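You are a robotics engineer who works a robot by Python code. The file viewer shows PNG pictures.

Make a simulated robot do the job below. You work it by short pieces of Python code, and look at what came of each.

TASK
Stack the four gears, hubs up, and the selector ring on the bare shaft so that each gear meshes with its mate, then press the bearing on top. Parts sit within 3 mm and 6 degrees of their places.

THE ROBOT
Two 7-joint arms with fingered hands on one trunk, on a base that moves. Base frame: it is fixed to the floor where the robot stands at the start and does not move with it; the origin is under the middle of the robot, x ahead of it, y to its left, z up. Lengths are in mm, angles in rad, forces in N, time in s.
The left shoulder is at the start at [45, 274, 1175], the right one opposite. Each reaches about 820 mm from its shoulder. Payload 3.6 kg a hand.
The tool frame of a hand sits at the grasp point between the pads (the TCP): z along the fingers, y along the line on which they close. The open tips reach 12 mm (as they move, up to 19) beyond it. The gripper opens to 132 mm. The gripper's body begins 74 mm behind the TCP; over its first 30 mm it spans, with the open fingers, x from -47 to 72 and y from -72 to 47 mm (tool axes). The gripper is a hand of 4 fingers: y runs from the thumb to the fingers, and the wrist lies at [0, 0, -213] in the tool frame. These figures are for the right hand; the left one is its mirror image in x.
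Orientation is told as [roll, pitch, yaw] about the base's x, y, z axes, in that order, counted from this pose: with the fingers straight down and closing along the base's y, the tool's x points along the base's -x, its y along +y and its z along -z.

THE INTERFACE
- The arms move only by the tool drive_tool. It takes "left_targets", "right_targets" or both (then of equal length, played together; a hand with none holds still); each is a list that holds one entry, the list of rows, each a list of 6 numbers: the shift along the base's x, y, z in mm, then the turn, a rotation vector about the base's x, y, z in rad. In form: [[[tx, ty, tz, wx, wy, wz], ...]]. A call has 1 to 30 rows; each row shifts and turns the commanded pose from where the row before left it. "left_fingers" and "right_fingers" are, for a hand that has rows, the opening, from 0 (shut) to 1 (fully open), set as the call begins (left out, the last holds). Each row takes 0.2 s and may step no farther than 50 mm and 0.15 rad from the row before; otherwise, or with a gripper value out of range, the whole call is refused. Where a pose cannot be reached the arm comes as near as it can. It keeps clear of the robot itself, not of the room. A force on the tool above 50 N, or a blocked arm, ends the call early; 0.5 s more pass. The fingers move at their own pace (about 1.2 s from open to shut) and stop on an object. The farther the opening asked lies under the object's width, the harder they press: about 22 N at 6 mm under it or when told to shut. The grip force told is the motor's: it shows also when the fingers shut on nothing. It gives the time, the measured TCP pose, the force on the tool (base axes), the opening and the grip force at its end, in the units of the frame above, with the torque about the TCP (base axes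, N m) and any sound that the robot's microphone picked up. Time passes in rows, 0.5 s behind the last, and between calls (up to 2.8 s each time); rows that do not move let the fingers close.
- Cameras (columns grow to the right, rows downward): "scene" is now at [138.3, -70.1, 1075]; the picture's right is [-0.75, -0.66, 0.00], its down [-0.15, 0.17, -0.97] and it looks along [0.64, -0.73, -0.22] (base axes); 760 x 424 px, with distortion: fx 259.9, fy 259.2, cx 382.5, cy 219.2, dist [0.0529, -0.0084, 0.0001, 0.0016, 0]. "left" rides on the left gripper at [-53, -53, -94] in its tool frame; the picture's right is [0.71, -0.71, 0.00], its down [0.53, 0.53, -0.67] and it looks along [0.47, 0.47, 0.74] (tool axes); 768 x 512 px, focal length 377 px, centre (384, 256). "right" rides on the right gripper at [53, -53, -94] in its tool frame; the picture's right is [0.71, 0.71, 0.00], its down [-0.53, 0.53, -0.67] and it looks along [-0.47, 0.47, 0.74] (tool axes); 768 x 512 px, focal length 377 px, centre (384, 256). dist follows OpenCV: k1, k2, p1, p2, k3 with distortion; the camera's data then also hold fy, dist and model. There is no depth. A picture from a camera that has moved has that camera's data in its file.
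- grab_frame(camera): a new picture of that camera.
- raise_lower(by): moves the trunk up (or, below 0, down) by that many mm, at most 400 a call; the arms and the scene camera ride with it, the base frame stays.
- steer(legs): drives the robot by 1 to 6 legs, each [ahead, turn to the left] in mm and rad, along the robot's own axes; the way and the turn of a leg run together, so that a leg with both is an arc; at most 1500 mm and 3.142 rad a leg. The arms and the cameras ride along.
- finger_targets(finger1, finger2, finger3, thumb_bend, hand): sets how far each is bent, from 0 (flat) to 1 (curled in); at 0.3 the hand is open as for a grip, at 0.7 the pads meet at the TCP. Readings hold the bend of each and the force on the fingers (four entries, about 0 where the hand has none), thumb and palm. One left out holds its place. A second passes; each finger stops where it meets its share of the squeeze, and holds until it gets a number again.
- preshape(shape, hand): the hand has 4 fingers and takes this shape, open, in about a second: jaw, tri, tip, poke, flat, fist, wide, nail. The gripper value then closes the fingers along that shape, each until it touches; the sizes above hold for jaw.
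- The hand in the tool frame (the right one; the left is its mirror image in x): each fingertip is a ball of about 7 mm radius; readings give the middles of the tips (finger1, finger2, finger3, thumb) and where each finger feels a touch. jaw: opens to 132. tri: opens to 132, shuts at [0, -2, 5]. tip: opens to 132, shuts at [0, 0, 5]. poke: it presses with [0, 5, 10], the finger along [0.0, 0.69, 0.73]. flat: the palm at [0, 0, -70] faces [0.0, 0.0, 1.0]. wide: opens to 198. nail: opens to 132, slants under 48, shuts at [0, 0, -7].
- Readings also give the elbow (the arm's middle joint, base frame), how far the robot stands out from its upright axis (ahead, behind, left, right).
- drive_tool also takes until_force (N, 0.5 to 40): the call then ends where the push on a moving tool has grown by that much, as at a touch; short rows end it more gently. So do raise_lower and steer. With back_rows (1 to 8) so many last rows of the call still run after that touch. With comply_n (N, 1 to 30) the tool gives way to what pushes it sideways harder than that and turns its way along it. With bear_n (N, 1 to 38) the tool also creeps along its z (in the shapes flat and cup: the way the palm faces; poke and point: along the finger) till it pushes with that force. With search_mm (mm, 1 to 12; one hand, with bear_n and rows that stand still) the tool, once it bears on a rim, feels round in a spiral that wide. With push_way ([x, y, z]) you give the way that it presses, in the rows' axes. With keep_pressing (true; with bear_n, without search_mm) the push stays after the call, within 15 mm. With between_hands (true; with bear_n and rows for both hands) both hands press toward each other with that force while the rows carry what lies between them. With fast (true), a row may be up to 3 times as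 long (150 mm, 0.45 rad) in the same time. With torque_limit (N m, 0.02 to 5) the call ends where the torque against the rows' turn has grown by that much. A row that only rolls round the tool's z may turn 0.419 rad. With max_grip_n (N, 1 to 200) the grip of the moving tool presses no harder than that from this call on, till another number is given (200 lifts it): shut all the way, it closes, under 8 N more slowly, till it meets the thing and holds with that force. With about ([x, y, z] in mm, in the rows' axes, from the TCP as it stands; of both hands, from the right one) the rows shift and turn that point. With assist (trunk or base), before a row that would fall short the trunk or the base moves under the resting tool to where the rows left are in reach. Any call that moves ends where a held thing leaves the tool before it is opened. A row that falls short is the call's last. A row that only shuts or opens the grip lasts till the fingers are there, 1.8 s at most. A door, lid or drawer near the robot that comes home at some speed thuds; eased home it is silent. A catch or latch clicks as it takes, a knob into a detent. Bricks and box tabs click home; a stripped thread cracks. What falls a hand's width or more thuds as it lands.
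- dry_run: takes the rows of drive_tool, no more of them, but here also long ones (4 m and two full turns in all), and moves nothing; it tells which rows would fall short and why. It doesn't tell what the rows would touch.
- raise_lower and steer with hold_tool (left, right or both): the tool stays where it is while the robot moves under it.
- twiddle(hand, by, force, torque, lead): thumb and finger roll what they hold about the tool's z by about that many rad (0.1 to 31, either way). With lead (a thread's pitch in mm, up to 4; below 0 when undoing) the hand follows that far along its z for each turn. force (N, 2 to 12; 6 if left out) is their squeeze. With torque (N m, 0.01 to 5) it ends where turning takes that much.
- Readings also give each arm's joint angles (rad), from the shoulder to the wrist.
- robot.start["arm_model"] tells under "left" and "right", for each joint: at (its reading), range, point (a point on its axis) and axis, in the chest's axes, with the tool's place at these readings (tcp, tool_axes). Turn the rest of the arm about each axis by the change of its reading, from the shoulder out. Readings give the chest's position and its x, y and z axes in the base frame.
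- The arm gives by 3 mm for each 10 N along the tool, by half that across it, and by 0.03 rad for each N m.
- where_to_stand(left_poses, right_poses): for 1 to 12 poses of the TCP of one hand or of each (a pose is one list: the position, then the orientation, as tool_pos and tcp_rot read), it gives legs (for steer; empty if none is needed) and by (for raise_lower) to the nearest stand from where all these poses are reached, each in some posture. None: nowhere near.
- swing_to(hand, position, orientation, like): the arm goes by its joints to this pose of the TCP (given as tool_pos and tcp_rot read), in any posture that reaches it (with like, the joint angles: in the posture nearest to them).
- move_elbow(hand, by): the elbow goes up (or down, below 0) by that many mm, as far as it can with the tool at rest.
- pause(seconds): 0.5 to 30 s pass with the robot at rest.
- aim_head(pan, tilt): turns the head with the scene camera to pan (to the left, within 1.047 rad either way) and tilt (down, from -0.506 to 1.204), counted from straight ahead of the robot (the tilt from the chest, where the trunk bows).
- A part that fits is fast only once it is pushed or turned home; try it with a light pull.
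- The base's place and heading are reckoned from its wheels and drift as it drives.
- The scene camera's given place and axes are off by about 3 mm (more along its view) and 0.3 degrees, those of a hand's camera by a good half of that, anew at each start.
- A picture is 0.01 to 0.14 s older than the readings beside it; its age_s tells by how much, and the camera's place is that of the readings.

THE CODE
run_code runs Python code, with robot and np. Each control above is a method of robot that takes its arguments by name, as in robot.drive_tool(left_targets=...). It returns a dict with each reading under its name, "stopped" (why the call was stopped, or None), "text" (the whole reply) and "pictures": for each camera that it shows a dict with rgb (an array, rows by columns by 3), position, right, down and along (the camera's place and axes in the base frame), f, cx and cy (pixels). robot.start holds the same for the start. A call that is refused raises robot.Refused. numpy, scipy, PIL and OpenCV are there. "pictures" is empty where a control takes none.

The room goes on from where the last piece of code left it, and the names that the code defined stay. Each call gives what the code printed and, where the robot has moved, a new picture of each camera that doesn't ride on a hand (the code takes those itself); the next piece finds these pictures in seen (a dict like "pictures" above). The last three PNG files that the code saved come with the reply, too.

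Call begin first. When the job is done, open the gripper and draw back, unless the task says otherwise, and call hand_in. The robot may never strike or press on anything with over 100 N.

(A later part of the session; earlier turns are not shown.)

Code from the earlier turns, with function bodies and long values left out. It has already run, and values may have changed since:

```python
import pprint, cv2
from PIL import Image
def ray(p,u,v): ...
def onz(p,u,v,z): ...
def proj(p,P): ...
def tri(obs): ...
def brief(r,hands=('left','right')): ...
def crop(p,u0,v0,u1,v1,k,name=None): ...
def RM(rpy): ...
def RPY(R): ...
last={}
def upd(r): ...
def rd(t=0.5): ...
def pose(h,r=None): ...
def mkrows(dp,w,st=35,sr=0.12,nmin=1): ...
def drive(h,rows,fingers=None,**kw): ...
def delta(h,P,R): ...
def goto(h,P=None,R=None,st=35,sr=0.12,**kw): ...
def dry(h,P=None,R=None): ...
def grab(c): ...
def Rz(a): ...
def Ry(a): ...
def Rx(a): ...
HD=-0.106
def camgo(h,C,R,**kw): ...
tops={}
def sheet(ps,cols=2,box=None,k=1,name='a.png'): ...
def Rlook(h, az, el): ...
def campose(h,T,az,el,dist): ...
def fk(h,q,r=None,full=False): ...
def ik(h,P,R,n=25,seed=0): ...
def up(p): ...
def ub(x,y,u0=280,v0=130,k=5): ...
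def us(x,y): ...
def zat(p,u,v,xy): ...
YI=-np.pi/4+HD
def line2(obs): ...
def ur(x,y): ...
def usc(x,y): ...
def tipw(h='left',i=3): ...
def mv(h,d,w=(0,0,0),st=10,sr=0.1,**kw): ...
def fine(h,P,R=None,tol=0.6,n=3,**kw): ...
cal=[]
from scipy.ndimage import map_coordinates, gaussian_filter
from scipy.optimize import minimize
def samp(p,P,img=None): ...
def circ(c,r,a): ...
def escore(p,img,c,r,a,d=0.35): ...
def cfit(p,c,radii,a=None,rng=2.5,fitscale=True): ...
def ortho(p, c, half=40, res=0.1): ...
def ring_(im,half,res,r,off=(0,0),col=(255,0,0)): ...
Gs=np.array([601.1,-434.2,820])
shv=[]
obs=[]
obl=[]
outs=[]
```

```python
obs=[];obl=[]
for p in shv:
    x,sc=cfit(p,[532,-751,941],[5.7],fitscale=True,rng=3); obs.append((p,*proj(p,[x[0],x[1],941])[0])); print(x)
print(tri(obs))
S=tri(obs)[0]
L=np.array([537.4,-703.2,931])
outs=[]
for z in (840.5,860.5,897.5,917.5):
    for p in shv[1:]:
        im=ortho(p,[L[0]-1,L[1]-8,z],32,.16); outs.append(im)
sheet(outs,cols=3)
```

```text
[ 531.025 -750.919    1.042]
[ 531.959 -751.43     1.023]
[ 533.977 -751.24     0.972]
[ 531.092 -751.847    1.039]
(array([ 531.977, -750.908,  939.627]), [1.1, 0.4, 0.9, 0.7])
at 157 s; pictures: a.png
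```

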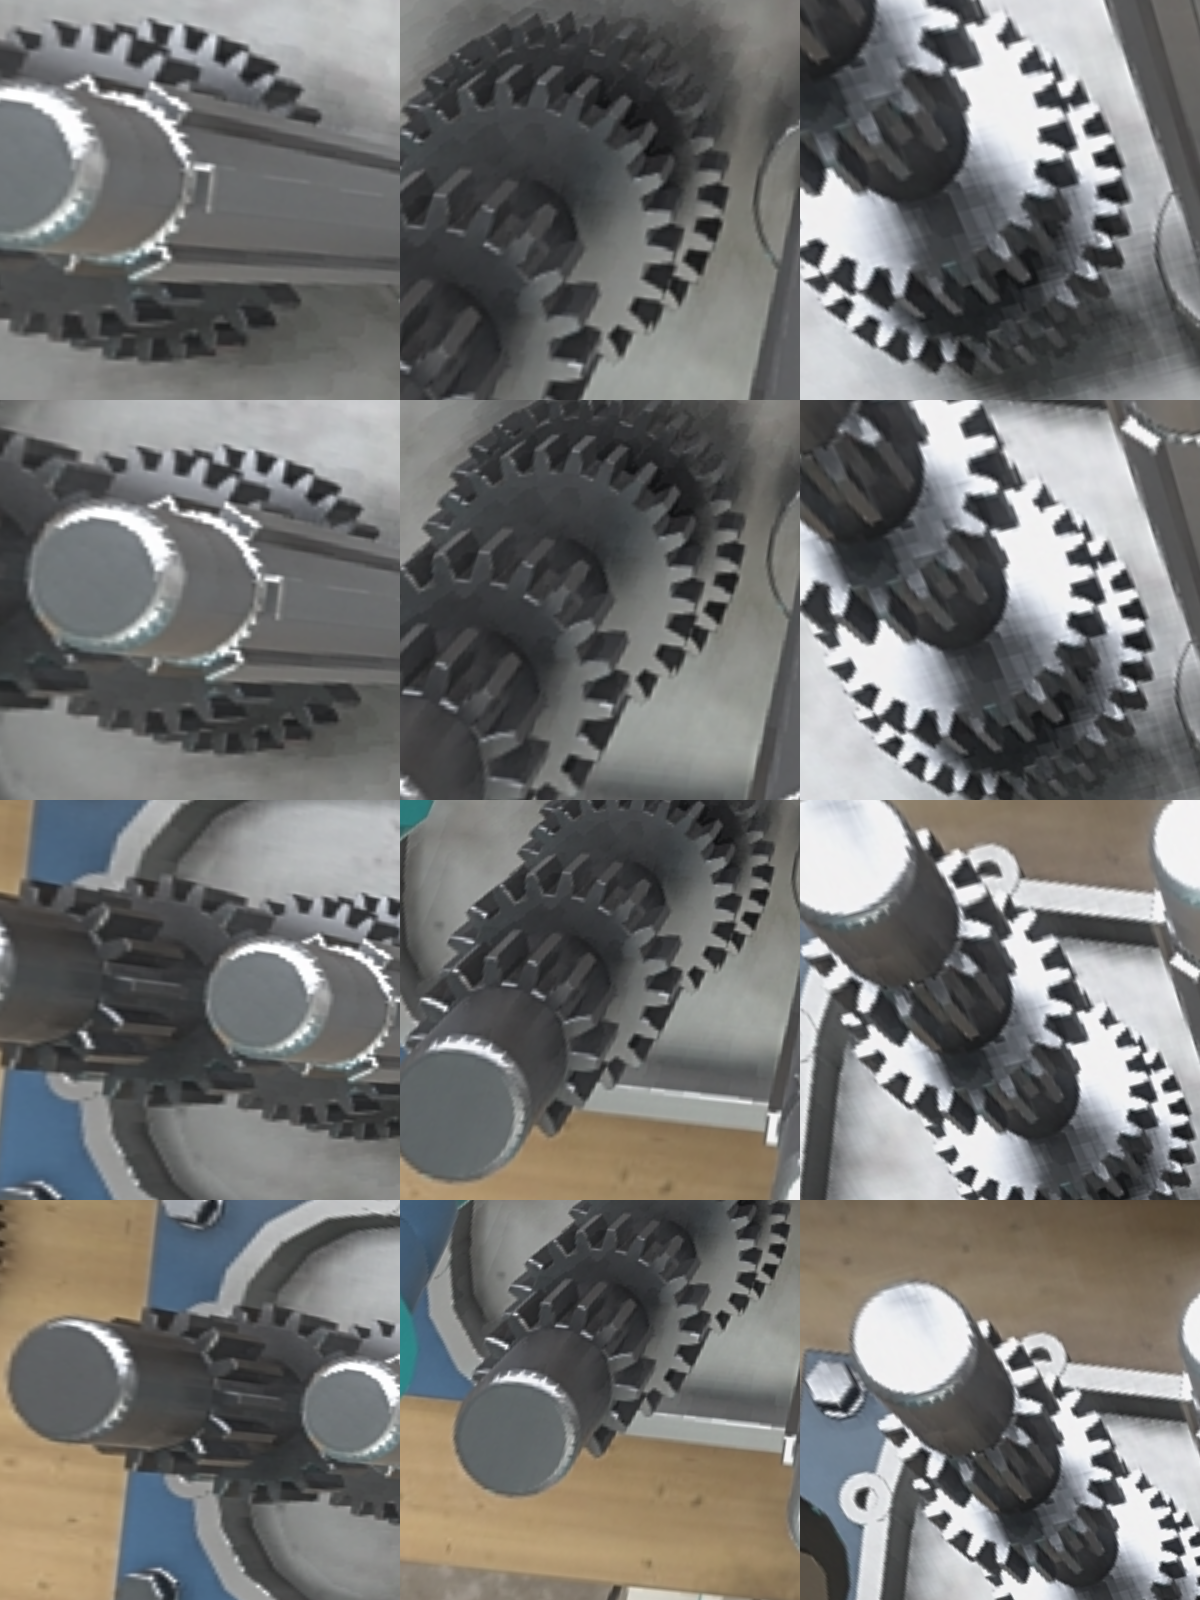

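```python
def polar(p,c,r0,r1,a0,a1,res=0.1,na=900):
    a=np.linspace(a0,a1,na); r=np.arange(r1,r0,-res); Rr,A=np.meshgrid(r,a,indexing='ij')
    P=np.stack([c[0]+(Rr*np.cos(A)).ravel(),c[1]+(Rr*np.sin(A)).ravel(),np.full(A.size,c[2])],1)
    return np.clip(samp(p,P),0,255).astype(np.uint8).reshape(len(r),na,3).copy()
AL=HD-np.pi/2
outs=[]
for z,rt in ((839,28.5),(859,24),(896,19.5),(916,14.2)):
    for p in shv[2:]:
        im=polar(p,[L[0],L[1],z],rt-7,rt+2,AL-np.pi/2,AL+np.pi/2,res=.08,na=1441)
        im=(255*(im/255.)**0.7).astype(np.uint8)
        im[:25,::80]=(0,255,0); im[:,720]=(255,0,0); im[-2:]=255; outs.append(im)
sheet(outs,cols=1)
```

```text
at 157 s; pictures: a.png
```

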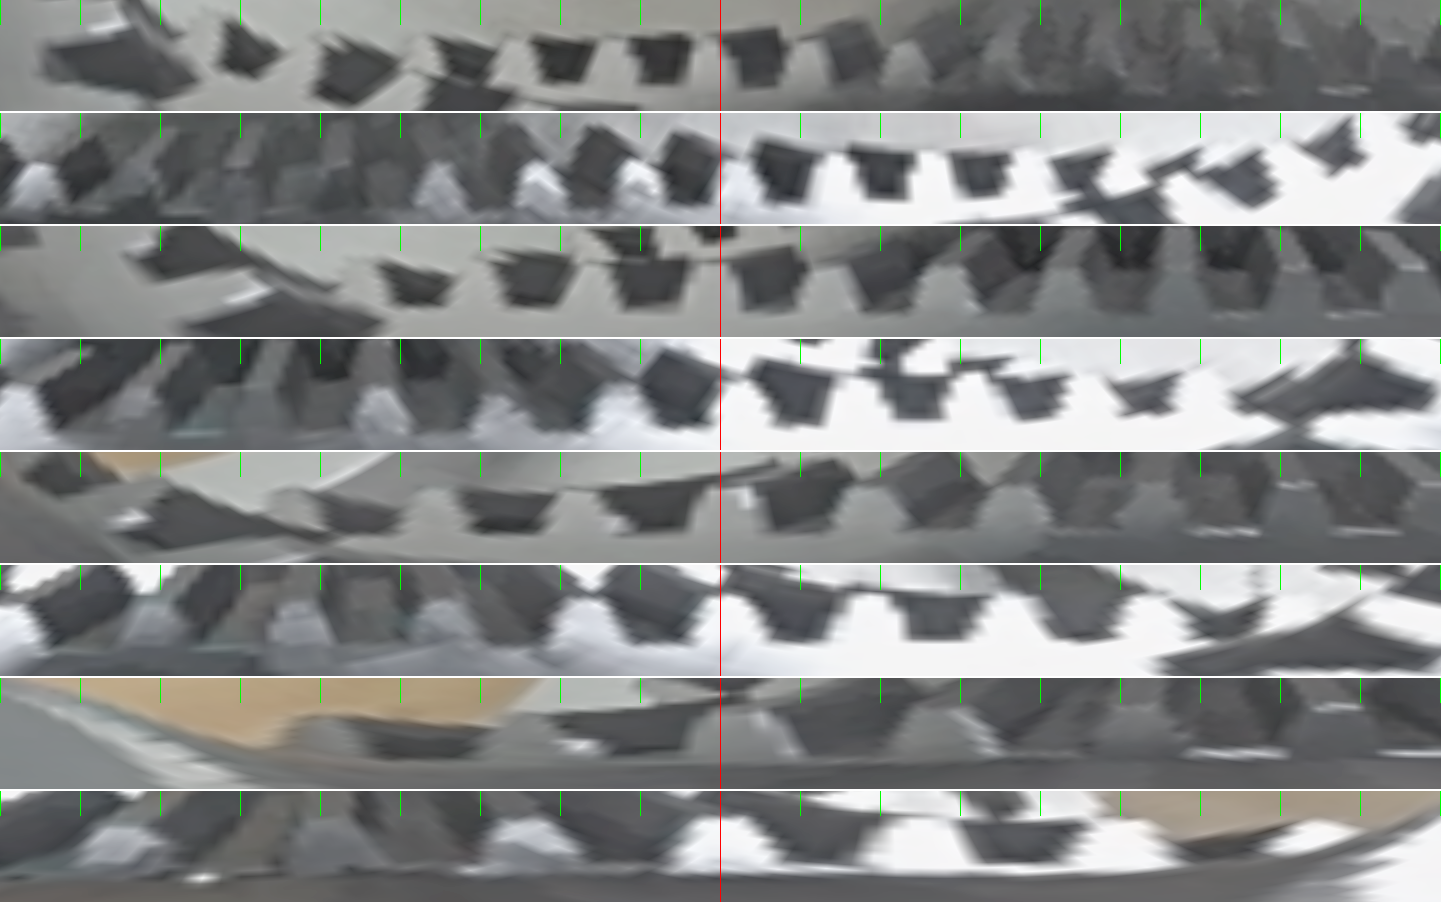

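```python
def teeth(p,c,r,arc=None,Ns=range(20,50)):
    a=np.linspace(0,2*np.pi,1440,endpoint=False) if arc is None else np.linspace(arc[0],arc[1],720)
    g=np.mean([samp(p,circ(c,rr,a)).mean(1) for rr in np.atleast_1d(r)],0)
    g=np.log(g+5); g=g-gaussian_filter(g,len(a)*0.25/(a[-1]-a[0]))
    w=np.ones_like(g) if arc is None else np.hanning(len(g))
    F={N:(g*w*np.exp(-1j*N*a)).sum()/w.sum() for N in Ns}
    N=max(F,key=lambda n:abs(F[n])); return N,(-np.angle(F[N])/N)%(2*np.pi/N),abs(F[N])
G={'g1':Gs}
for n,key,c,rt in [('g2','c',[496,-463,820],28.9),('g3','b',[599.5,-510,820],32.4),('g4','a',[626,-348,820],37.6)]:
    x,sc=cfit(tops[key],c,[10.2,16.5]); G[n]=np.array([x[0],x[1],820]); print(n,x,teeth(tops[key],[x[0],x[1],810],[rt-2,rt-2.5]))
outs=[]
for p in cal:
    x,sc=cfit(p,Gs,[10.2,16.5],fitscale=False); c=[x[0],x[1],810.3]
    print(x,teeth(p,c,[22,22.5]))
    im=polar(p,c,17,27,0,2*np.pi,res=.1,na=1441); im[:25,::40]=(0,255,0); outs.append(im)
sheet(outs,cols=1)
```

```text
g2 [ 495.266 -463.678    0.995] (31, np.float64(0.10796999725549009), np.float64(0.08870100669514076))
g3 [ 599.647 -511.578    1.004] (36, np.float64(0.04927206022985173), np.float64(0.17746121327958472))
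g4 [ 625.613 -348.062    1.004] (42, np.float64(0.07671060272599164), np.float64(0.2691447711816728))
[ 599.544 -434.853    1.008] (26, np.float64(0.14965625351150244), np.float64(0.12929637901618354))
[ 601.127 -434.311    1.007] (26, np.float64(0.14960478889373824), np.float64(0.13769417656191577))
[ 601.063 -434.54     1.001] (26, np.float64(0.1491204013469212), np.float64(0.20809192572963833))
[ 601.363 -434.262    0.999] (26, np.float64(0.15677934954987996), np.float64(0.17619218812650114))
[ 601.094 -433.833    1.004] (26, np.float64(0.1596835752299937), np.float64(0.16273465934455172))
at 157 s; pictures: a.png
```

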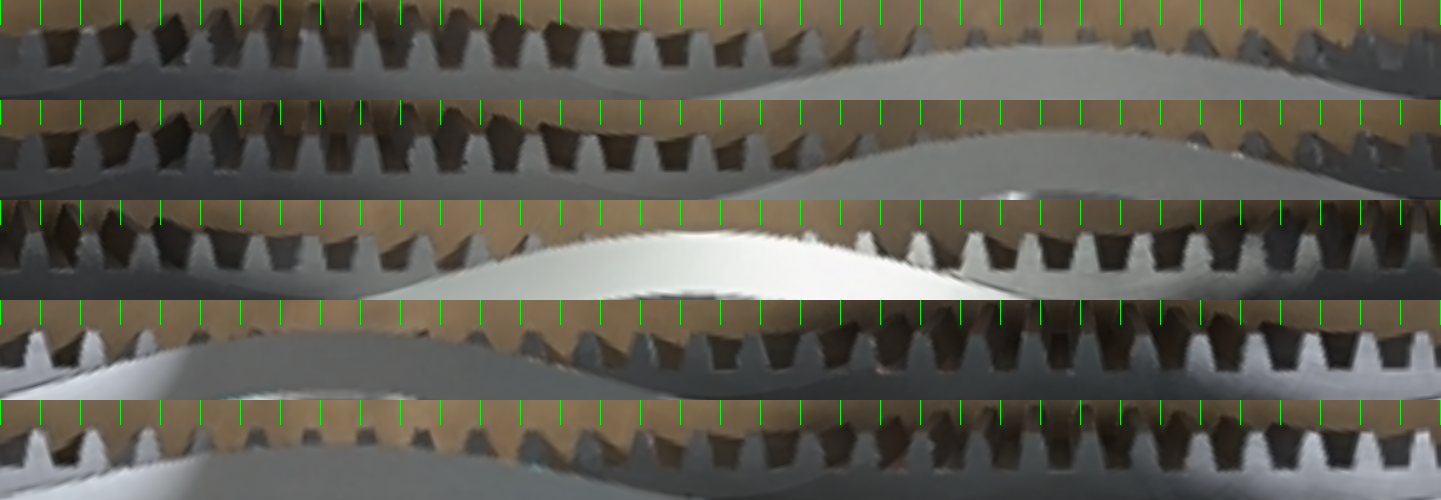

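```python
goto('left',[532,-750,995],None); goto('left',[560,-600,995],RM([0,0,YI]))
goto('left',[590,-440,930],RM([0,0,YI+0.02]))
fine('left',[Gs[0],Gs[1],850],RM([0,0,YI+0.02]))
r=drive('left',[[0]*6]*3,fingers=0.36); print(r['left_opening'],r['left_fingertips'])
rd(); pl=grab('left'); brief(last,['left'])
x,sc=cfit(pl,Gs,[10.2,16.5],fitscale=False); print(x,sc)
Image.fromarray(pl['rgb']).resize((1536,1024),Image.BICUBIC).save('a.png')
```

```text
48.3 [[-30.5, 0.3, 5.1], [0.5, 30.6, 4.8], [29.5, 0.1, 5.4], [-0.1, -30.1, 4.6]]
t=167.7 stopped=None 
 left pos [600.6, -434.1, 847.0] rot [0.0, -0.002, -0.871] F [-0.3, -0.5, -0.3] T [-0.02, -0.03, 0.0] open 48.5 grip 0.0
[ 600.911 -434.783    1.005] 15.506669215586639
at 168 s; pictures: scene, a.png
```

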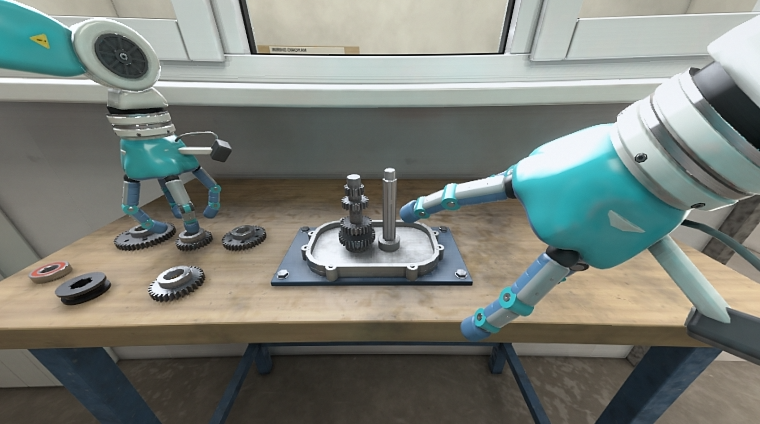

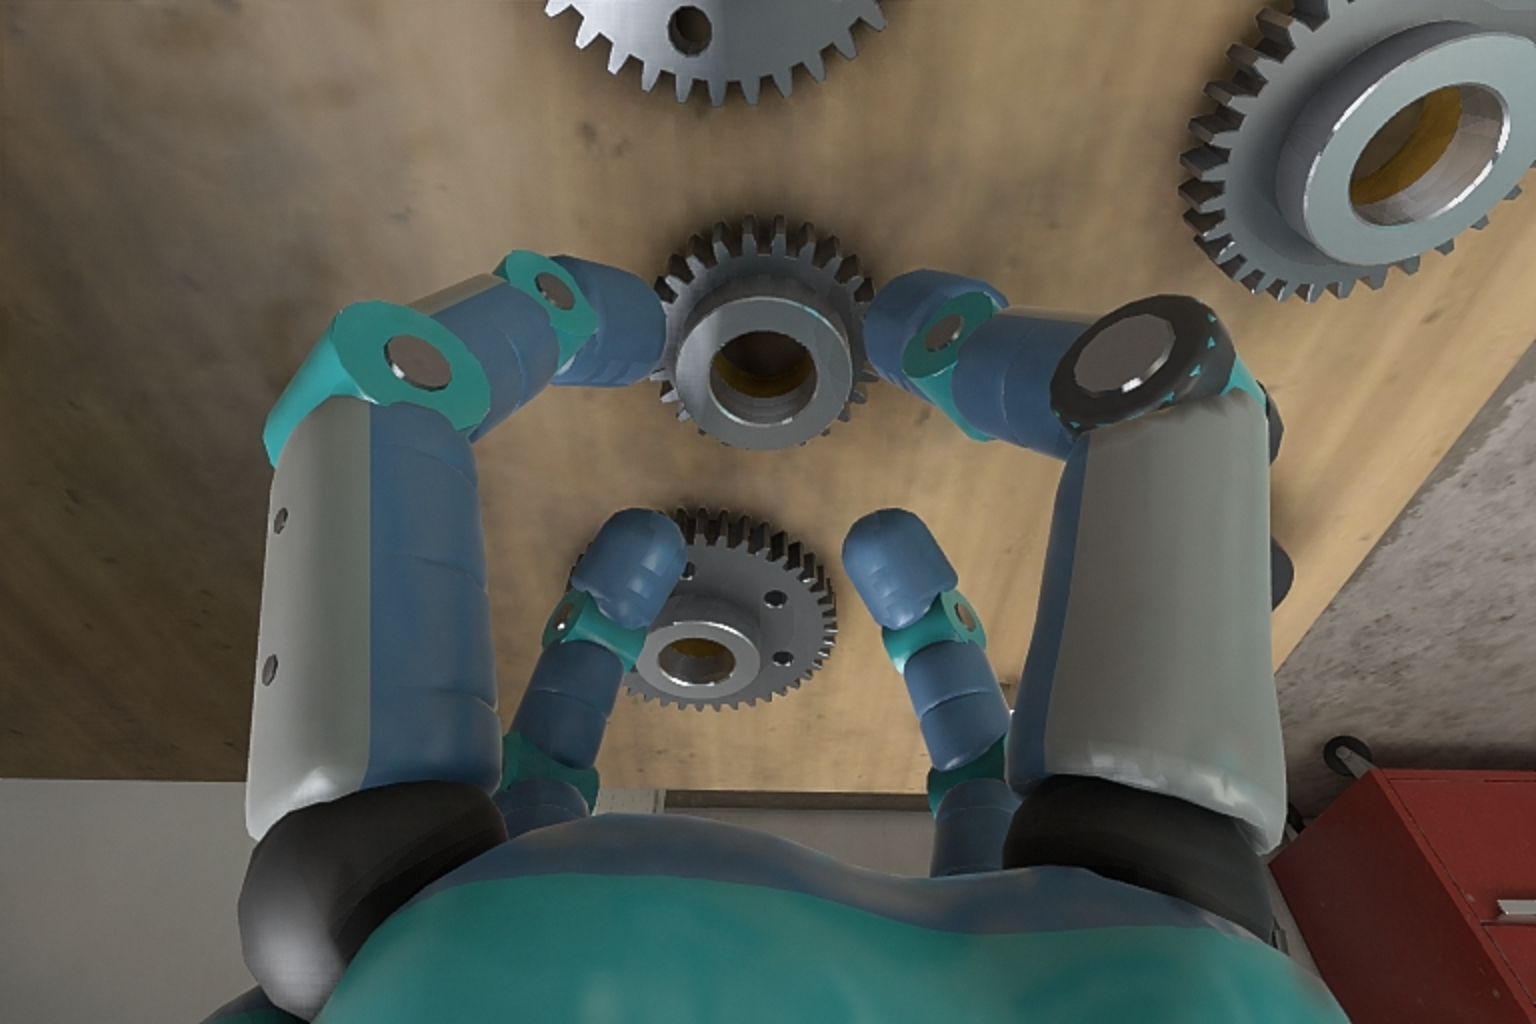

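```python
def zero(n): return [[0.]*6]*n
r=drive('left',zero(2),fingers=0.31); print(r['left_opening'],r['left_tool_pos'])
p,_=pose('left'); r=mv('left',[601-p[0],-434.6-p[1],832-p[2]],st=4); print(r['left_tool_pos'])
rd(); print(last['left_tool_pos'],last['left_tcp_rot'])
p,_=pose('left'); r=mv('left',[601-p[0],-434.6-p[1],828-p[2]],st=2); print(r['left_tool_pos'])
r=mv('left',[0,0,-8],st=0.6,until_force=2.5); brief(r,['left']); print(r['left_finger forces'],r['left_fingertips'])
pl=grab('left'); crop(pl,244,130,524,330,4,'a.png')
```

```text
39.7 [600.6, -434.1, 847.0]
[601.2, -435.0, 832.3]
[601.2, -435.1, 832.4] [0.0, -0.002, -0.871]
[599.9, -434.1, 828.0]
t=174.3 stopped=None 
 left pos [600.2, -434.7, 820.9] rot [0.0, -0.001, -0.871] F [-0.1, 0.2, -0.7] T [0.01, -0.02, 0.02] open 39.8 grip 0.1
[0.0, 0.0, 0.0, 0.0, 0.1, 0.0] [[-26.9, -0.1, 4.8], [-0.2, 26.4, 5.8], [26.9, -0.1, 5.1], [0.1, -27.6, 6.0]]
at 174 s; pictures: scene, a.png
```

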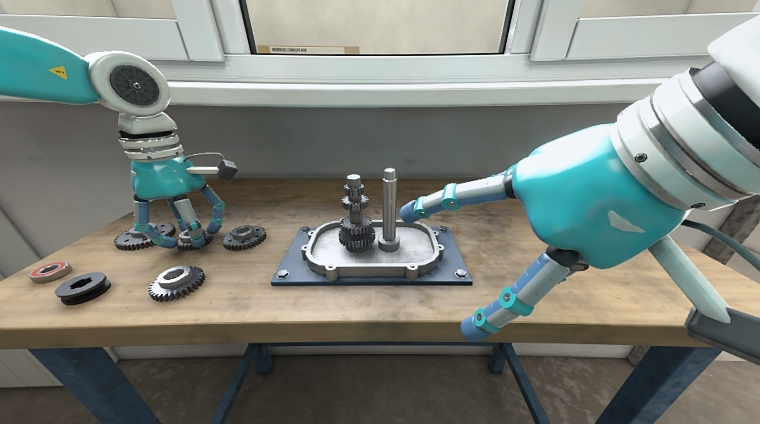

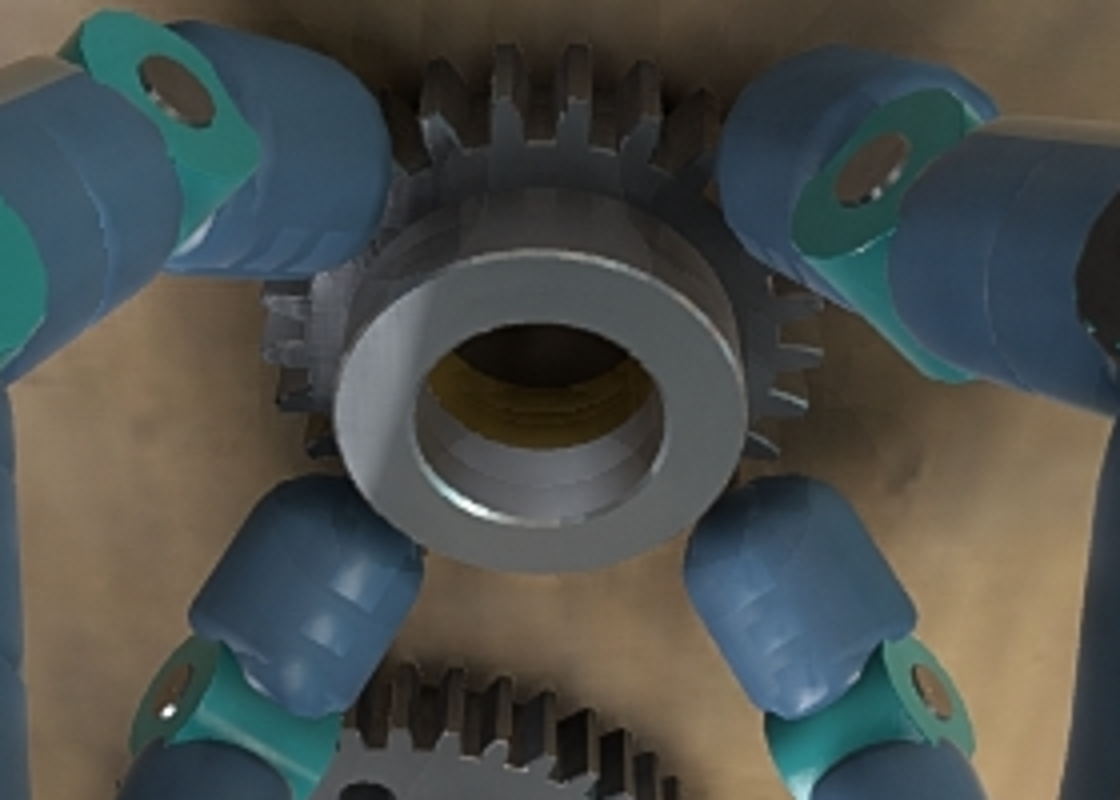

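```python
r=mv('left',[0,0,-4],st=0.4,until_force=2.5); brief(r,['left']); print(r['left_finger forces'],r['left_fingertips']); print(r['text'][:700])
pl=grab('left'); crop(pl,244,130,524,330,4,'a.png')
```

```text
t=176.5 stopped=None 
 left pos [601.7, -434.2, 817.4] rot [0.002, -0.001, -0.871] F [0.9, -0.2, 2.7] T [0.0, -0.04, 0.02] open 40.4 grip 0.1
[0.3, 1.1, 0.8, 0.0, 0.4, 0.1] [[-26.9, -0.1, 4.8], [-0.3, 28.1, 5.0], [28.3, -0.5, 5.5], [0.9, -27.9, 6.3]]
time_s: 176.5
left_tool_pos: [601.7, -434.2, 817.4]
left_tcp_rot: [0.002, -0.001, -0.871]
left_wrist_force: [0.9, -0.2, 2.7]
left_ft_torque: [0.0, -0.04, 0.02]
left_opening: 40.4
left_grasp_force: 0.1
left_shape: jaw
left_bend: [0.57, 0.57, 0.57, 0.58]
left_finger forces: [0.3, 1.1, 0.8, 0.0, 0.4, 0.1]
left_fingertips: [[-26.9, -0.1, 4.8], [-0.3, 28.1, 5.0], [28.3, -0.5, 5.5], [0.9, -27.9, 6.3]]
left_touch: [[-22.0, -0.1, 8.2], [0.9, 23.2, 8.4], [22.1, 0.3, 7.6], [-0.1, -21.6, 8.3]]
left_joint angles: [1.162, 0.894, -1.272, 1.295, -1.686, 1.33, -1.705]
left_elbow: [374.3, -266.2, 1104.0]
right_tool_pos: [386.9, -818.2, 911.3]
right_tcp_rot: [0.528, -0.464, -0.422]
right_wrist_force: [0.7, -0
at 177 s; pictures: scene, a.png
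```

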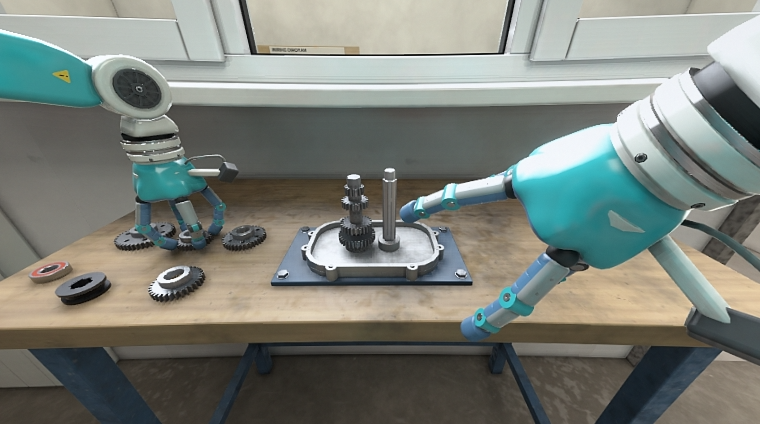

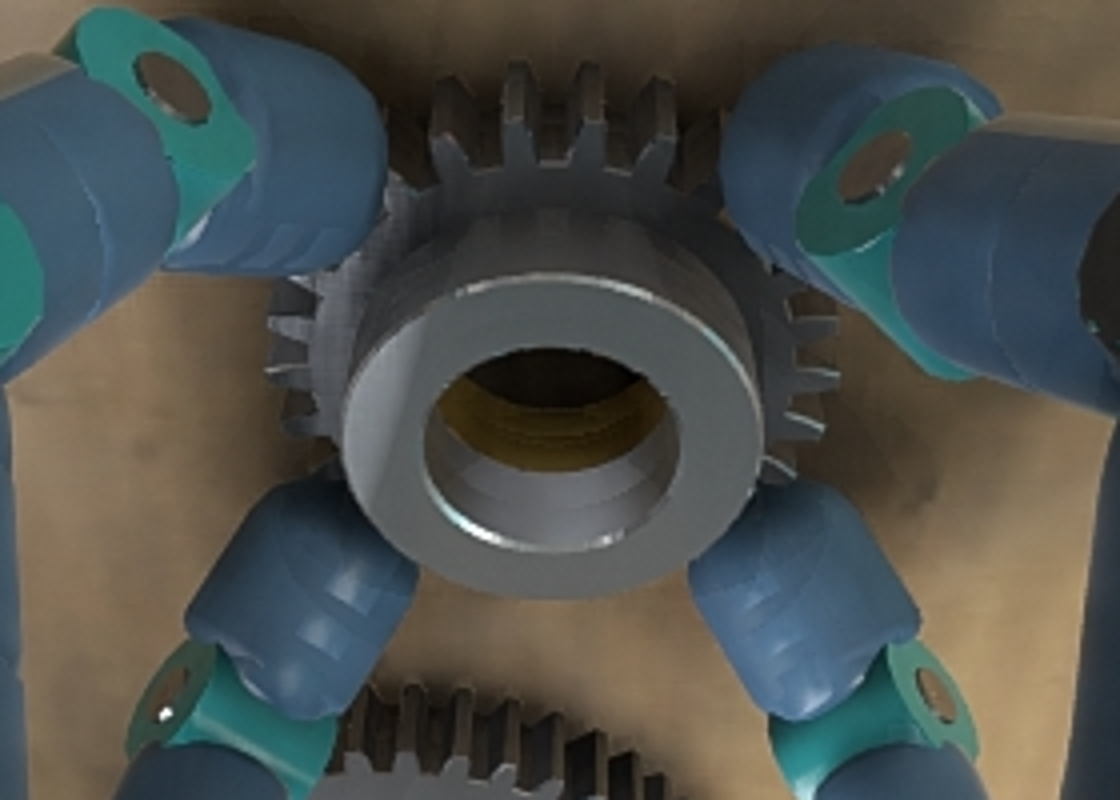

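```python
p,_=pose('left'); r=mv('left',[601.2-p[0],-434.5-p[1],822.2-p[2]],st=1.5); rd(); print(last['left_tool_pos'],last['left_wrist_force'])
r=drive('left',zero(6),fingers=0.0,max_grip_n=18); brief(r,['left']); print(r['left_finger forces'],r['left_fingertips'],r.get('left_touch'))
r=mv('left',[0,0,20],st=3); rd(1); brief(last,['left']); print(last['left_mean force'],last['left_finger forces'],last['left_fingertips'],last.get('left_touch'))
pl=grab('left'); crop(pl,244,130,524,330,4,'a.png')
```

```text
[601.2, -435.0, 820.2] [-0.1, 0.4, -0.1]
t=180.3 stopped=None 
 left pos [601.2, -432.8, 821.9] rot [0.003, -0.003, -0.871] F [0.0, -0.3, 3.2] T [0.03, -0.02, -0.01] open 29.2 grip 17.6
[14.7, 15.2, 16.3, 0.1, 17.1, 0.0] [[-23.1, -0.2, 6.1], [0.8, 24.1, 6.4], [22.2, 0.0, 5.7], [0.6, -20.3, 4.6]] [[-22.0, -1.8, 11.7], [1.2, 23.7, 13.4], [22.3, 2.8, 12.5], [0.2, -18.4, 6.8]]
t=183.2 stopped=None 
 left pos [600.5, -433.9, 841.7] rot [0.001, -0.003, -0.872] F [0.2, -0.3, -1.4] T [0.01, 0.04, -0.01] open 29.5 grip 17.7
[-0.01, -0.02, -1.43] [15.8, 15.1, 17.2, 0.1, 17.7, 0.0] [[-23.1, -0.2, 6.1], [0.3, 22.5, 6.5], [22.2, 0.0, 5.7], [-0.2, -19.8, 4.7]] [[-22.1, -2.1, 12.5], [1.0, 22.4, 13.2], [22.0, 2.2, 12.8], [-0.9, -17.8, 7.1]]
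at 183 s; pictures: scene, a.png
```

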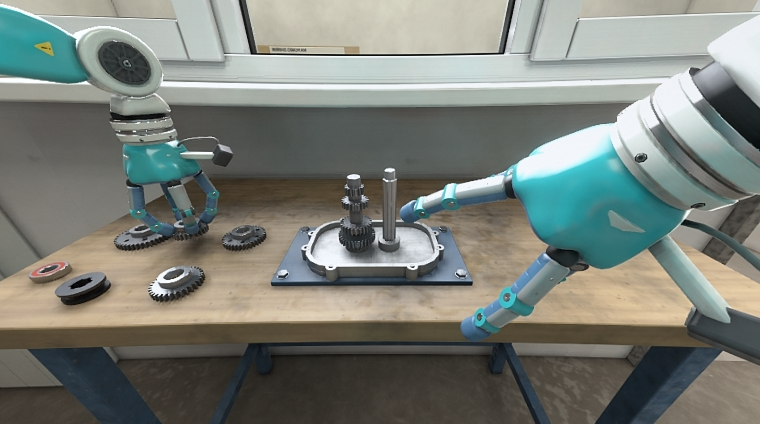

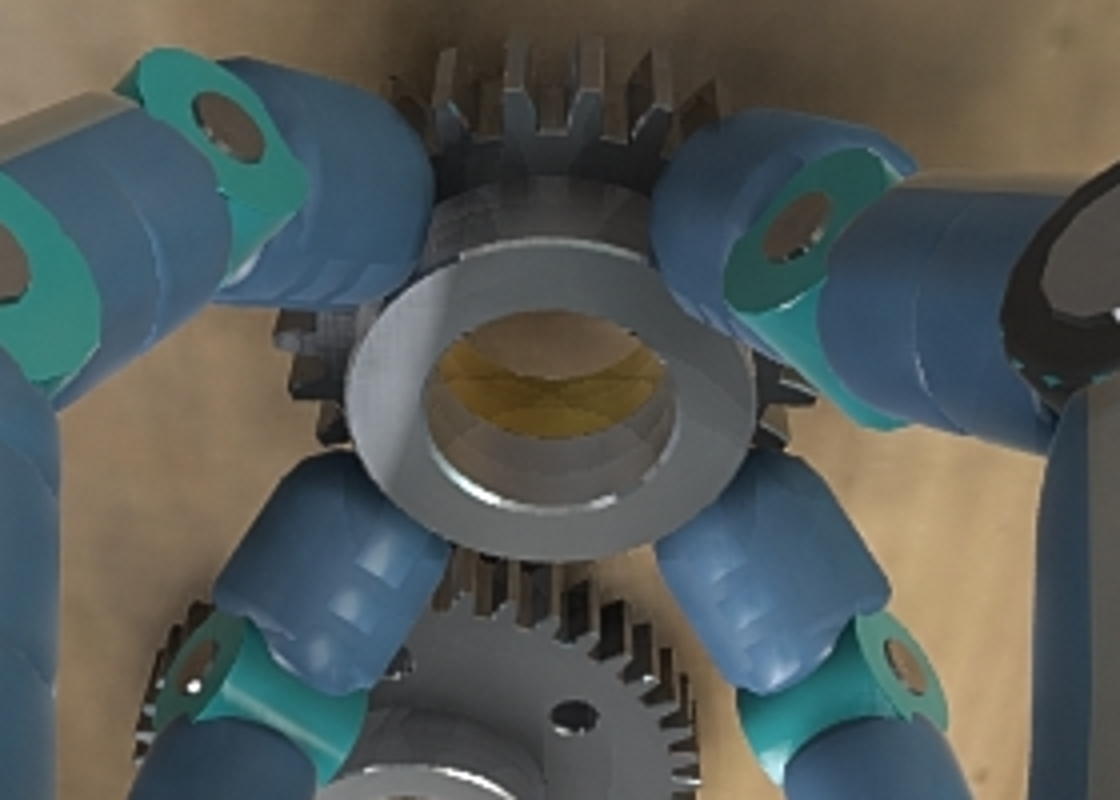

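```python
def inhand(p,zt=1.9,radii=(10.2,16.5),scale=True):
    P,R=pose('left',p['rd']); c=P+R@np.array([0,0,zt])
    x,sc=cfit(p,c,radii,fitscale=scale,rng=3)
    c=np.array([x[0],x[1],c[2]]); o=np.array(p['position'])
    if scale: c=o+(c-o)/x[2]
    return c,R.T@(c-P),x[2]
print(inhand(pl))
goto('left',[590,-450,990],None,st=25)
goto('left',[532,-751,990],RM([0,0,YI]),st=25)
r=fine('left',[532,-751,968],RM([0,0,YI]),st=5); rd(1); brief(last)
pl=grab('left'); pr=grab('right'); print(inhand(pl))
def both(pl,pr,T,name='a.png',h=70,k=5):
    u,v=proj(pr,T)[0]; u,v=int(u),int(v)
    a=Image.fromarray(pr['rgb'][v-h:v+h,u-h:u+h][::-1,::-1]).resize((800,800),Image.BICUBIC)
    b=Image.fromarray(pl['rgb'][110:310,284:484]).resize((800,800),Image.BICUBIC)
    Image.fromarray(np.hstack([np.array(a),np.array(b)])).save(name)
both(pl,pr,[532,-751,945])
```

```text
(array([ 600.736, -434.077,  839.092]), array([-0.279,  0.064,  2.609]), np.float64(0.9926107032773162))
t=193.2 stopped=None 
 left pos [529.6, -751.4, 968.3] rot [0.003, -0.004, -0.887] F [0.2, 0.6, -1.0] T [0.0, -0.03, -0.01] open 28.2 grip 17.4 
 right pos [387.1, -818.2, 911.2] rot [0.528, -0.464, -0.422] F [-0.2, 0.3, -0.2] T [0.01, -0.02, 0.0] open 131.9 grip 0.0
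(array([ 531.491, -749.508,  965.146]), array([0.285, 2.651, 3.161]), np.float64(0.9867942482729986))
at 193 s; pictures: scene, a.png
```

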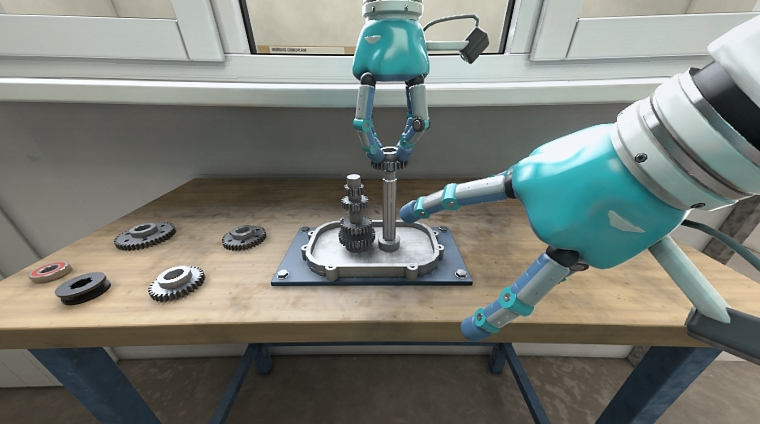

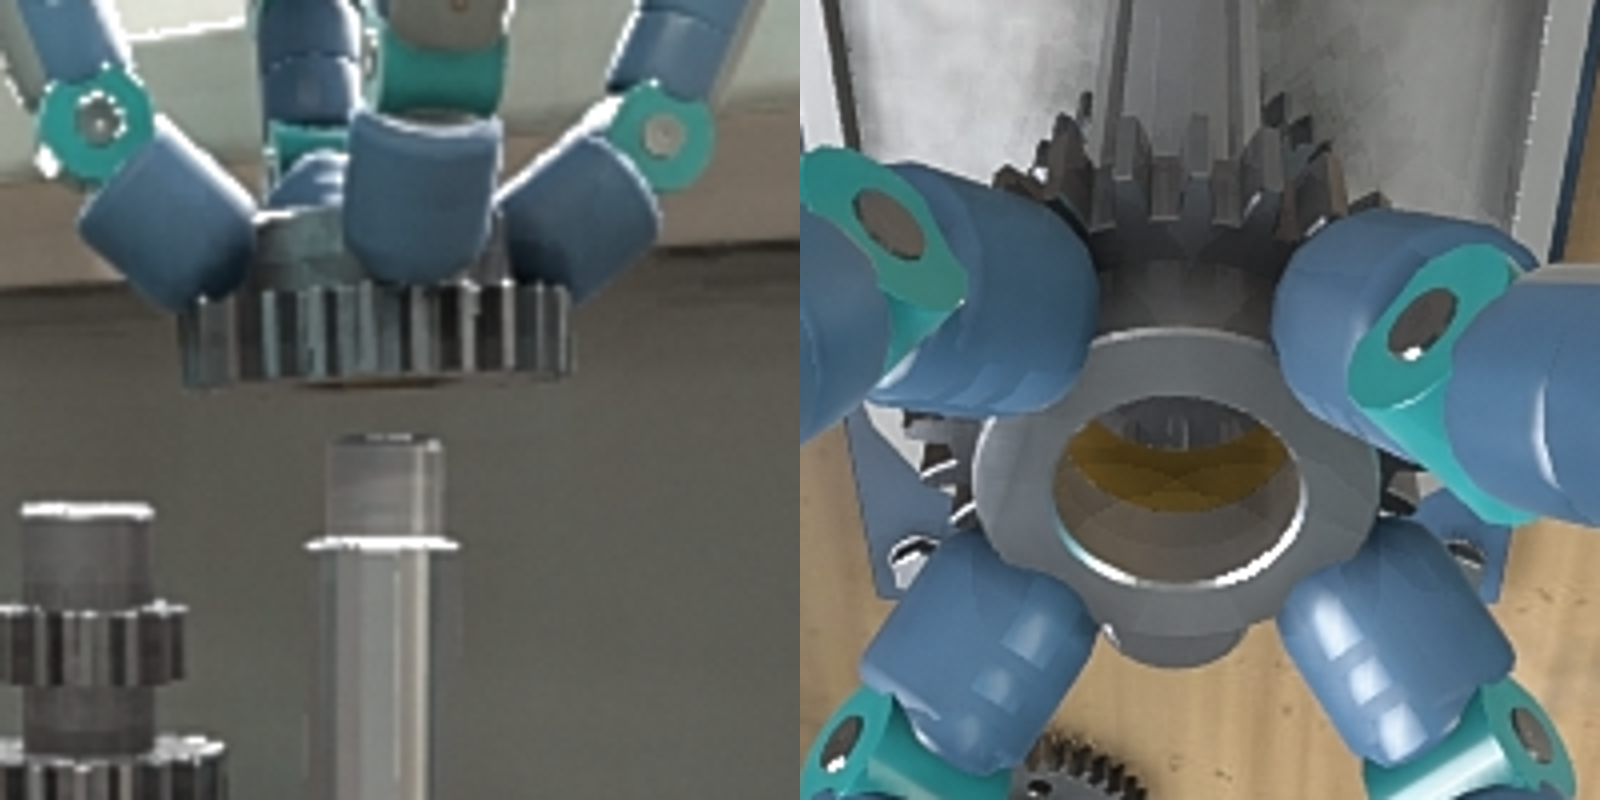

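```python
print(last['left_fingertips'],last.get('left_touch'),last['left_finger forces'])
r=mv('left',[0.2,-1.0,-15],st=2,until_force=4); brief(r,['left']); print(r['left_fingertips'],r.get('left_touch'),r['left_finger forces'])
pl=grab('left'); pr=grab('right'); print(inhand(pl)); both(pl,pr,[532,-751,935])
```

```text
[[-19.7, -0.2, 3.5], [-0.3, 21.8, 5.6], [20.7, -0.1, 4.6], [-0.3, -19.1, 3.8]] [[-16.9, 1.8, 5.7], [0.6, 19.1, 4.5], [16.7, 0.7, 5.1], [-0.7, -15.4, 4.3]] [16.0, 18.9, 14.4, 0.0, 16.7, 0.0]
t=195.3 stopped=None 
 left pos [529.1, -749.7, 951.7] rot [0.003, -0.004, -0.887] F [-0.7, 0.0, -1.1] T [0.02, -0.01, -0.01] open 28.5 grip 18.3
[[-19.7, -0.2, 3.5], [-0.3, 21.8, 5.6], [20.7, -0.1, 4.6], [-0.3, -19.1, 3.8]] [[-17.3, 0.7, 5.3], [0.9, 19.1, 5.6], [17.1, -0.1, 5.1], [-0.6, -14.9, 3.8]] [16.8, 19.3, 14.5, 0.0, 17.1, 0.0]
(array([ 531.611, -750.914,  950.108]), array([-2.521,  1.175,  1.605]), np.float64(1.0032546369707656))
at 195 s; pictures: scene, a.png
```

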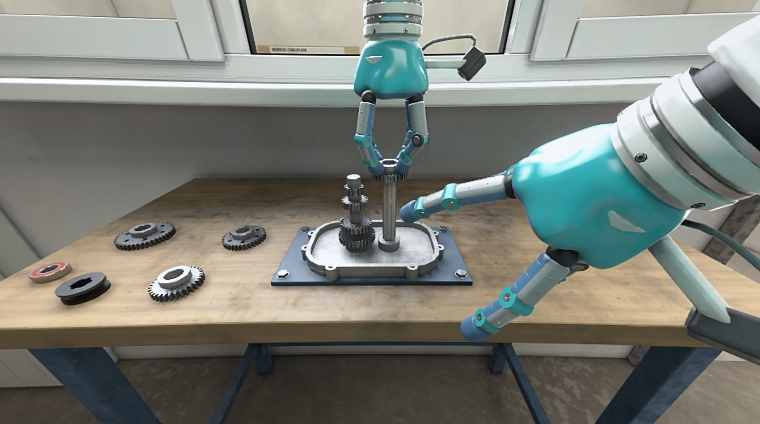

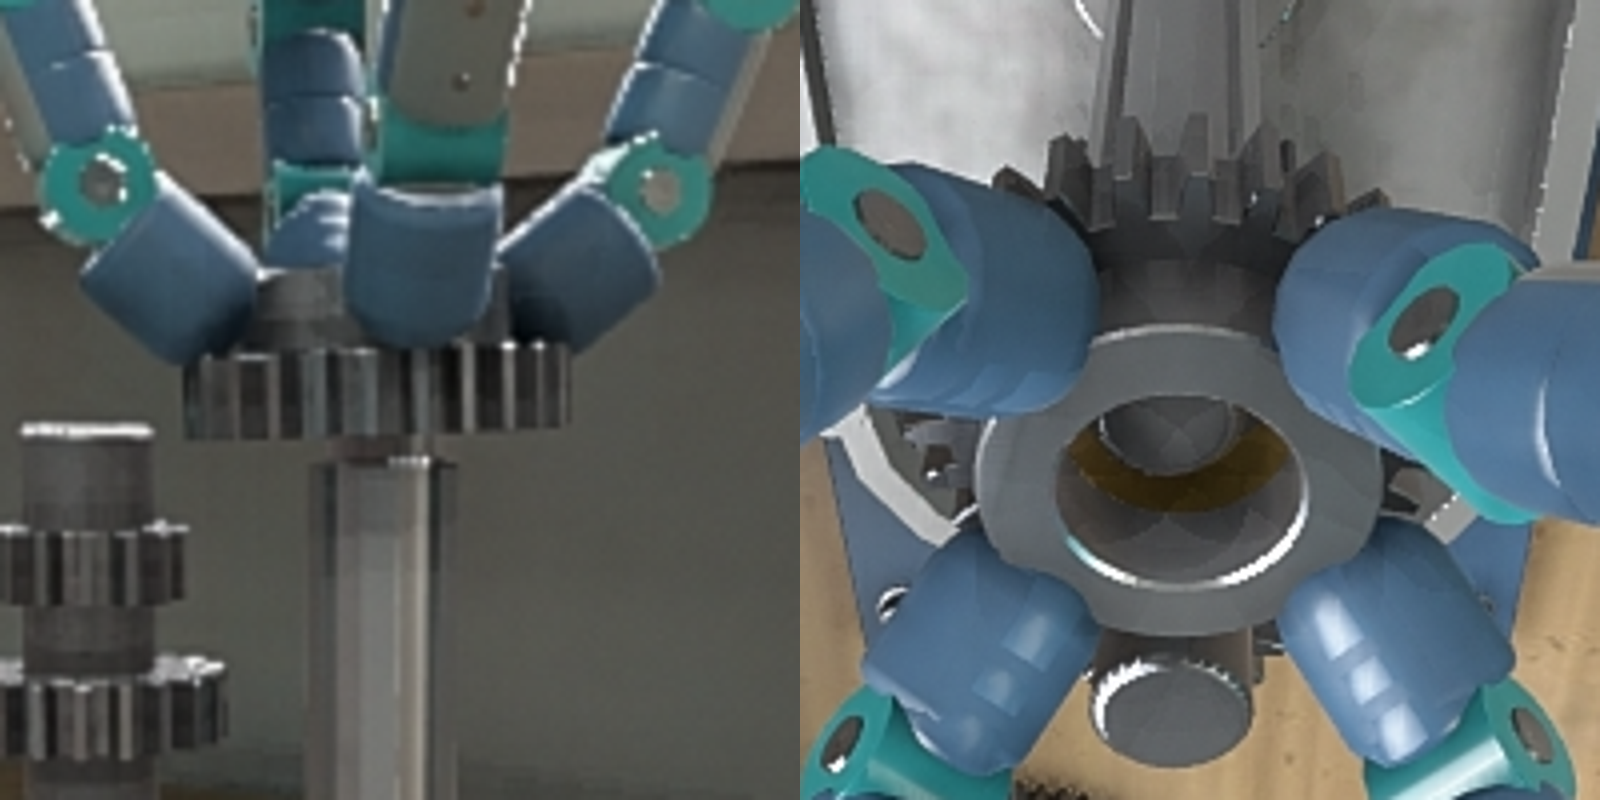

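```python
r=drive('left',[[0.35,-0.25,0,0.011,0.006,0]]*2+zero(1),about=[0,0,-15]); brief(r,['left'])
r=mv('left',[0,0,-12],st=1,until_force=4); brief(r,['left']); print(r['left_fingertips'],r['left_finger forces'])
pl=grab('left'); pr=grab('right'); both(pl,pr,[532,-751,930])
```

```text
t=196.4 stopped=None 
 left pos [531.2, -752.3, 953.0] rot [0.005, 0.022, -0.889] F [0.0, -0.1, -0.9] T [0.0, 0.03, 0.02] open 28.5 grip 17.9
t=199.3 stopped=None 
 left pos [530.8, -750.7, 941.6] rot [0.005, 0.022, -0.889] F [0.4, -0.4, -1.4] T [0.01, -0.01, -0.02] open 28.5 grip 17.9
[[-20.0, -0.2, 5.0], [-0.3, 21.8, 5.6], [20.7, -0.1, 4.6], [-0.3, -19.1, 3.8]] [16.6, 19.3, 14.4, 0.1, 16.8, 0.0]
at 199 s; pictures: scene, a.png
```

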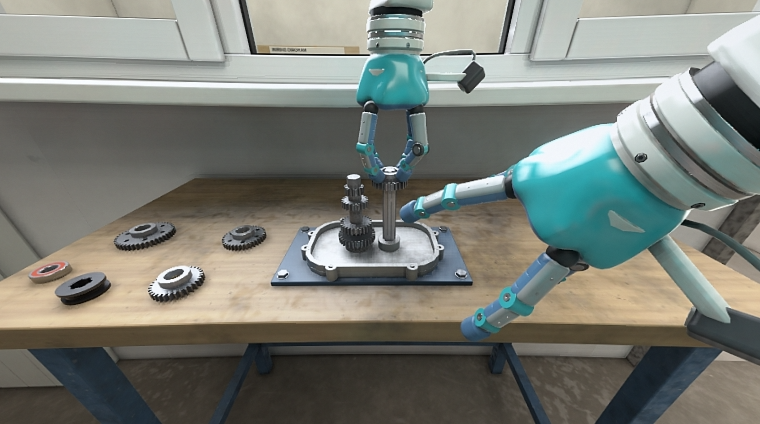

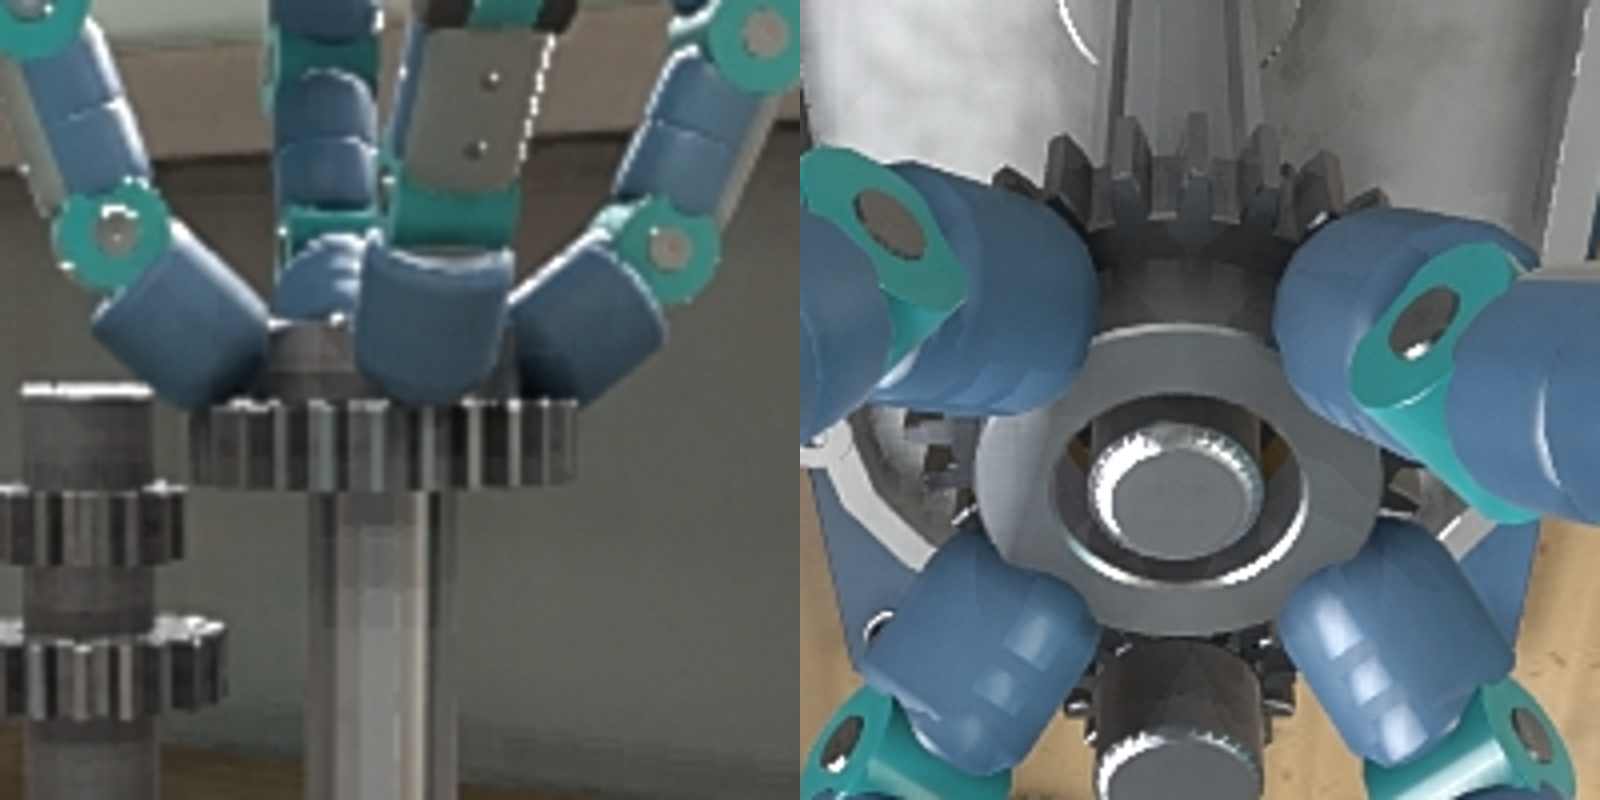

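```python
S=np.array([532,-750.9,939.6])
AS=np.arctan2(L[1]-S[1],L[0]-S[0]); print(AS)
def phase_err(p,c,N,rs,a0,half=0.45,show=None):
    n,ph,amp=teeth(p,c,rs,arc=(a0-half,a0+half),Ns=[N]); pit=2*np.pi/N
    e=(AS-(ph+pit/2)+pit/2)%pit-pit/2
    if show:
        im=polar(p,c,min(rs)-5,max(rs)+5,a0-0.7,a0+0.7,res=.05,na=1000); im=(255*(im/255.)**0.6).astype(np.uint8)
        for k in range(-60,60):
            x=int((ph+k*pit-(a0-0.7))/1.4*999)
            if 0<=x<1000: im[:,x]=(255,0,0)
        Image.fromarray(im).save(show)
    return e,amp
P_,R_=pose('left',pl['rd'])
hubz=P_[2]-2.8
c=onz(pl,284+380/4,110+490/4,hubz); print(c)
print(phase_err(pl,[c[0],c[1],hubz-10.2],26,[21.8,22.4],AS-np.pi,show='a.png'))
```

```text
1.4580687152045193
[ 531.791 -752.561  938.8  ]
(np.float64(-0.07757740398752806), np.float64(0.05389985142956538))
at 199 s; pictures: a.png
```

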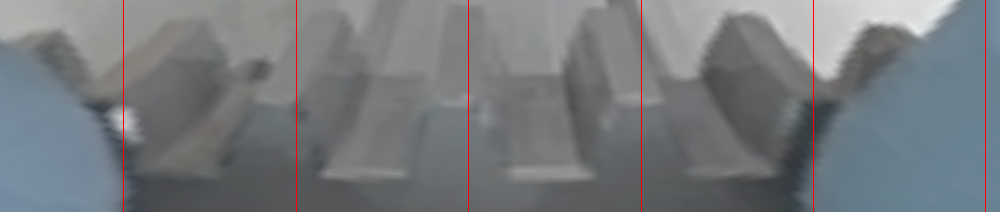

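```python
r=drive('left',[[0,0,-2,0,0,-0.015]]*4,until_force=5); brief(r,['left'])
r=mv('left',[0,0,-28],st=2.5,until_force=5); brief(r,['left'])
r=mv('left',[0,0,-25],st=2.5,until_force=5); brief(r,['left']); print(r['left_fingertips'],r['left_finger forces'])
pl=grab('left'); pr=grab('right'); both(pl,pr,[532,-751,900],h=100)
```

```text
t=200.6 stopped=None 
 left pos [531.9, -752.2, 933.5] rot [0.005, 0.027, -0.948] F [0.0, 2.1, -1.6] T [0.03, 0.02, 0.03] open 28.5 grip 18.1
t=203.6 stopped=None 
 left pos [530.4, -751.6, 905.3] rot [0.005, 0.027, -0.946] F [1.1, 0.7, -0.4] T [0.01, -0.03, 0.02] open 28.3 grip 17.6
t=206.1 stopped=None 
 left pos [531.2, -752.5, 881.3] rot [0.004, 0.024, -0.946] F [2.4, 0.2, -0.3] T [0.01, -0.08, 0.0] open 28.3 grip 18.3
[[-20.0, -0.2, 5.0], [-0.3, 21.8, 5.6], [20.7, -0.1, 4.6], [-0.3, -19.1, 3.8]] [17.0, 19.5, 13.6, 0.0, 15.6, 0.0]
at 206 s; pictures: scene, a.png
```

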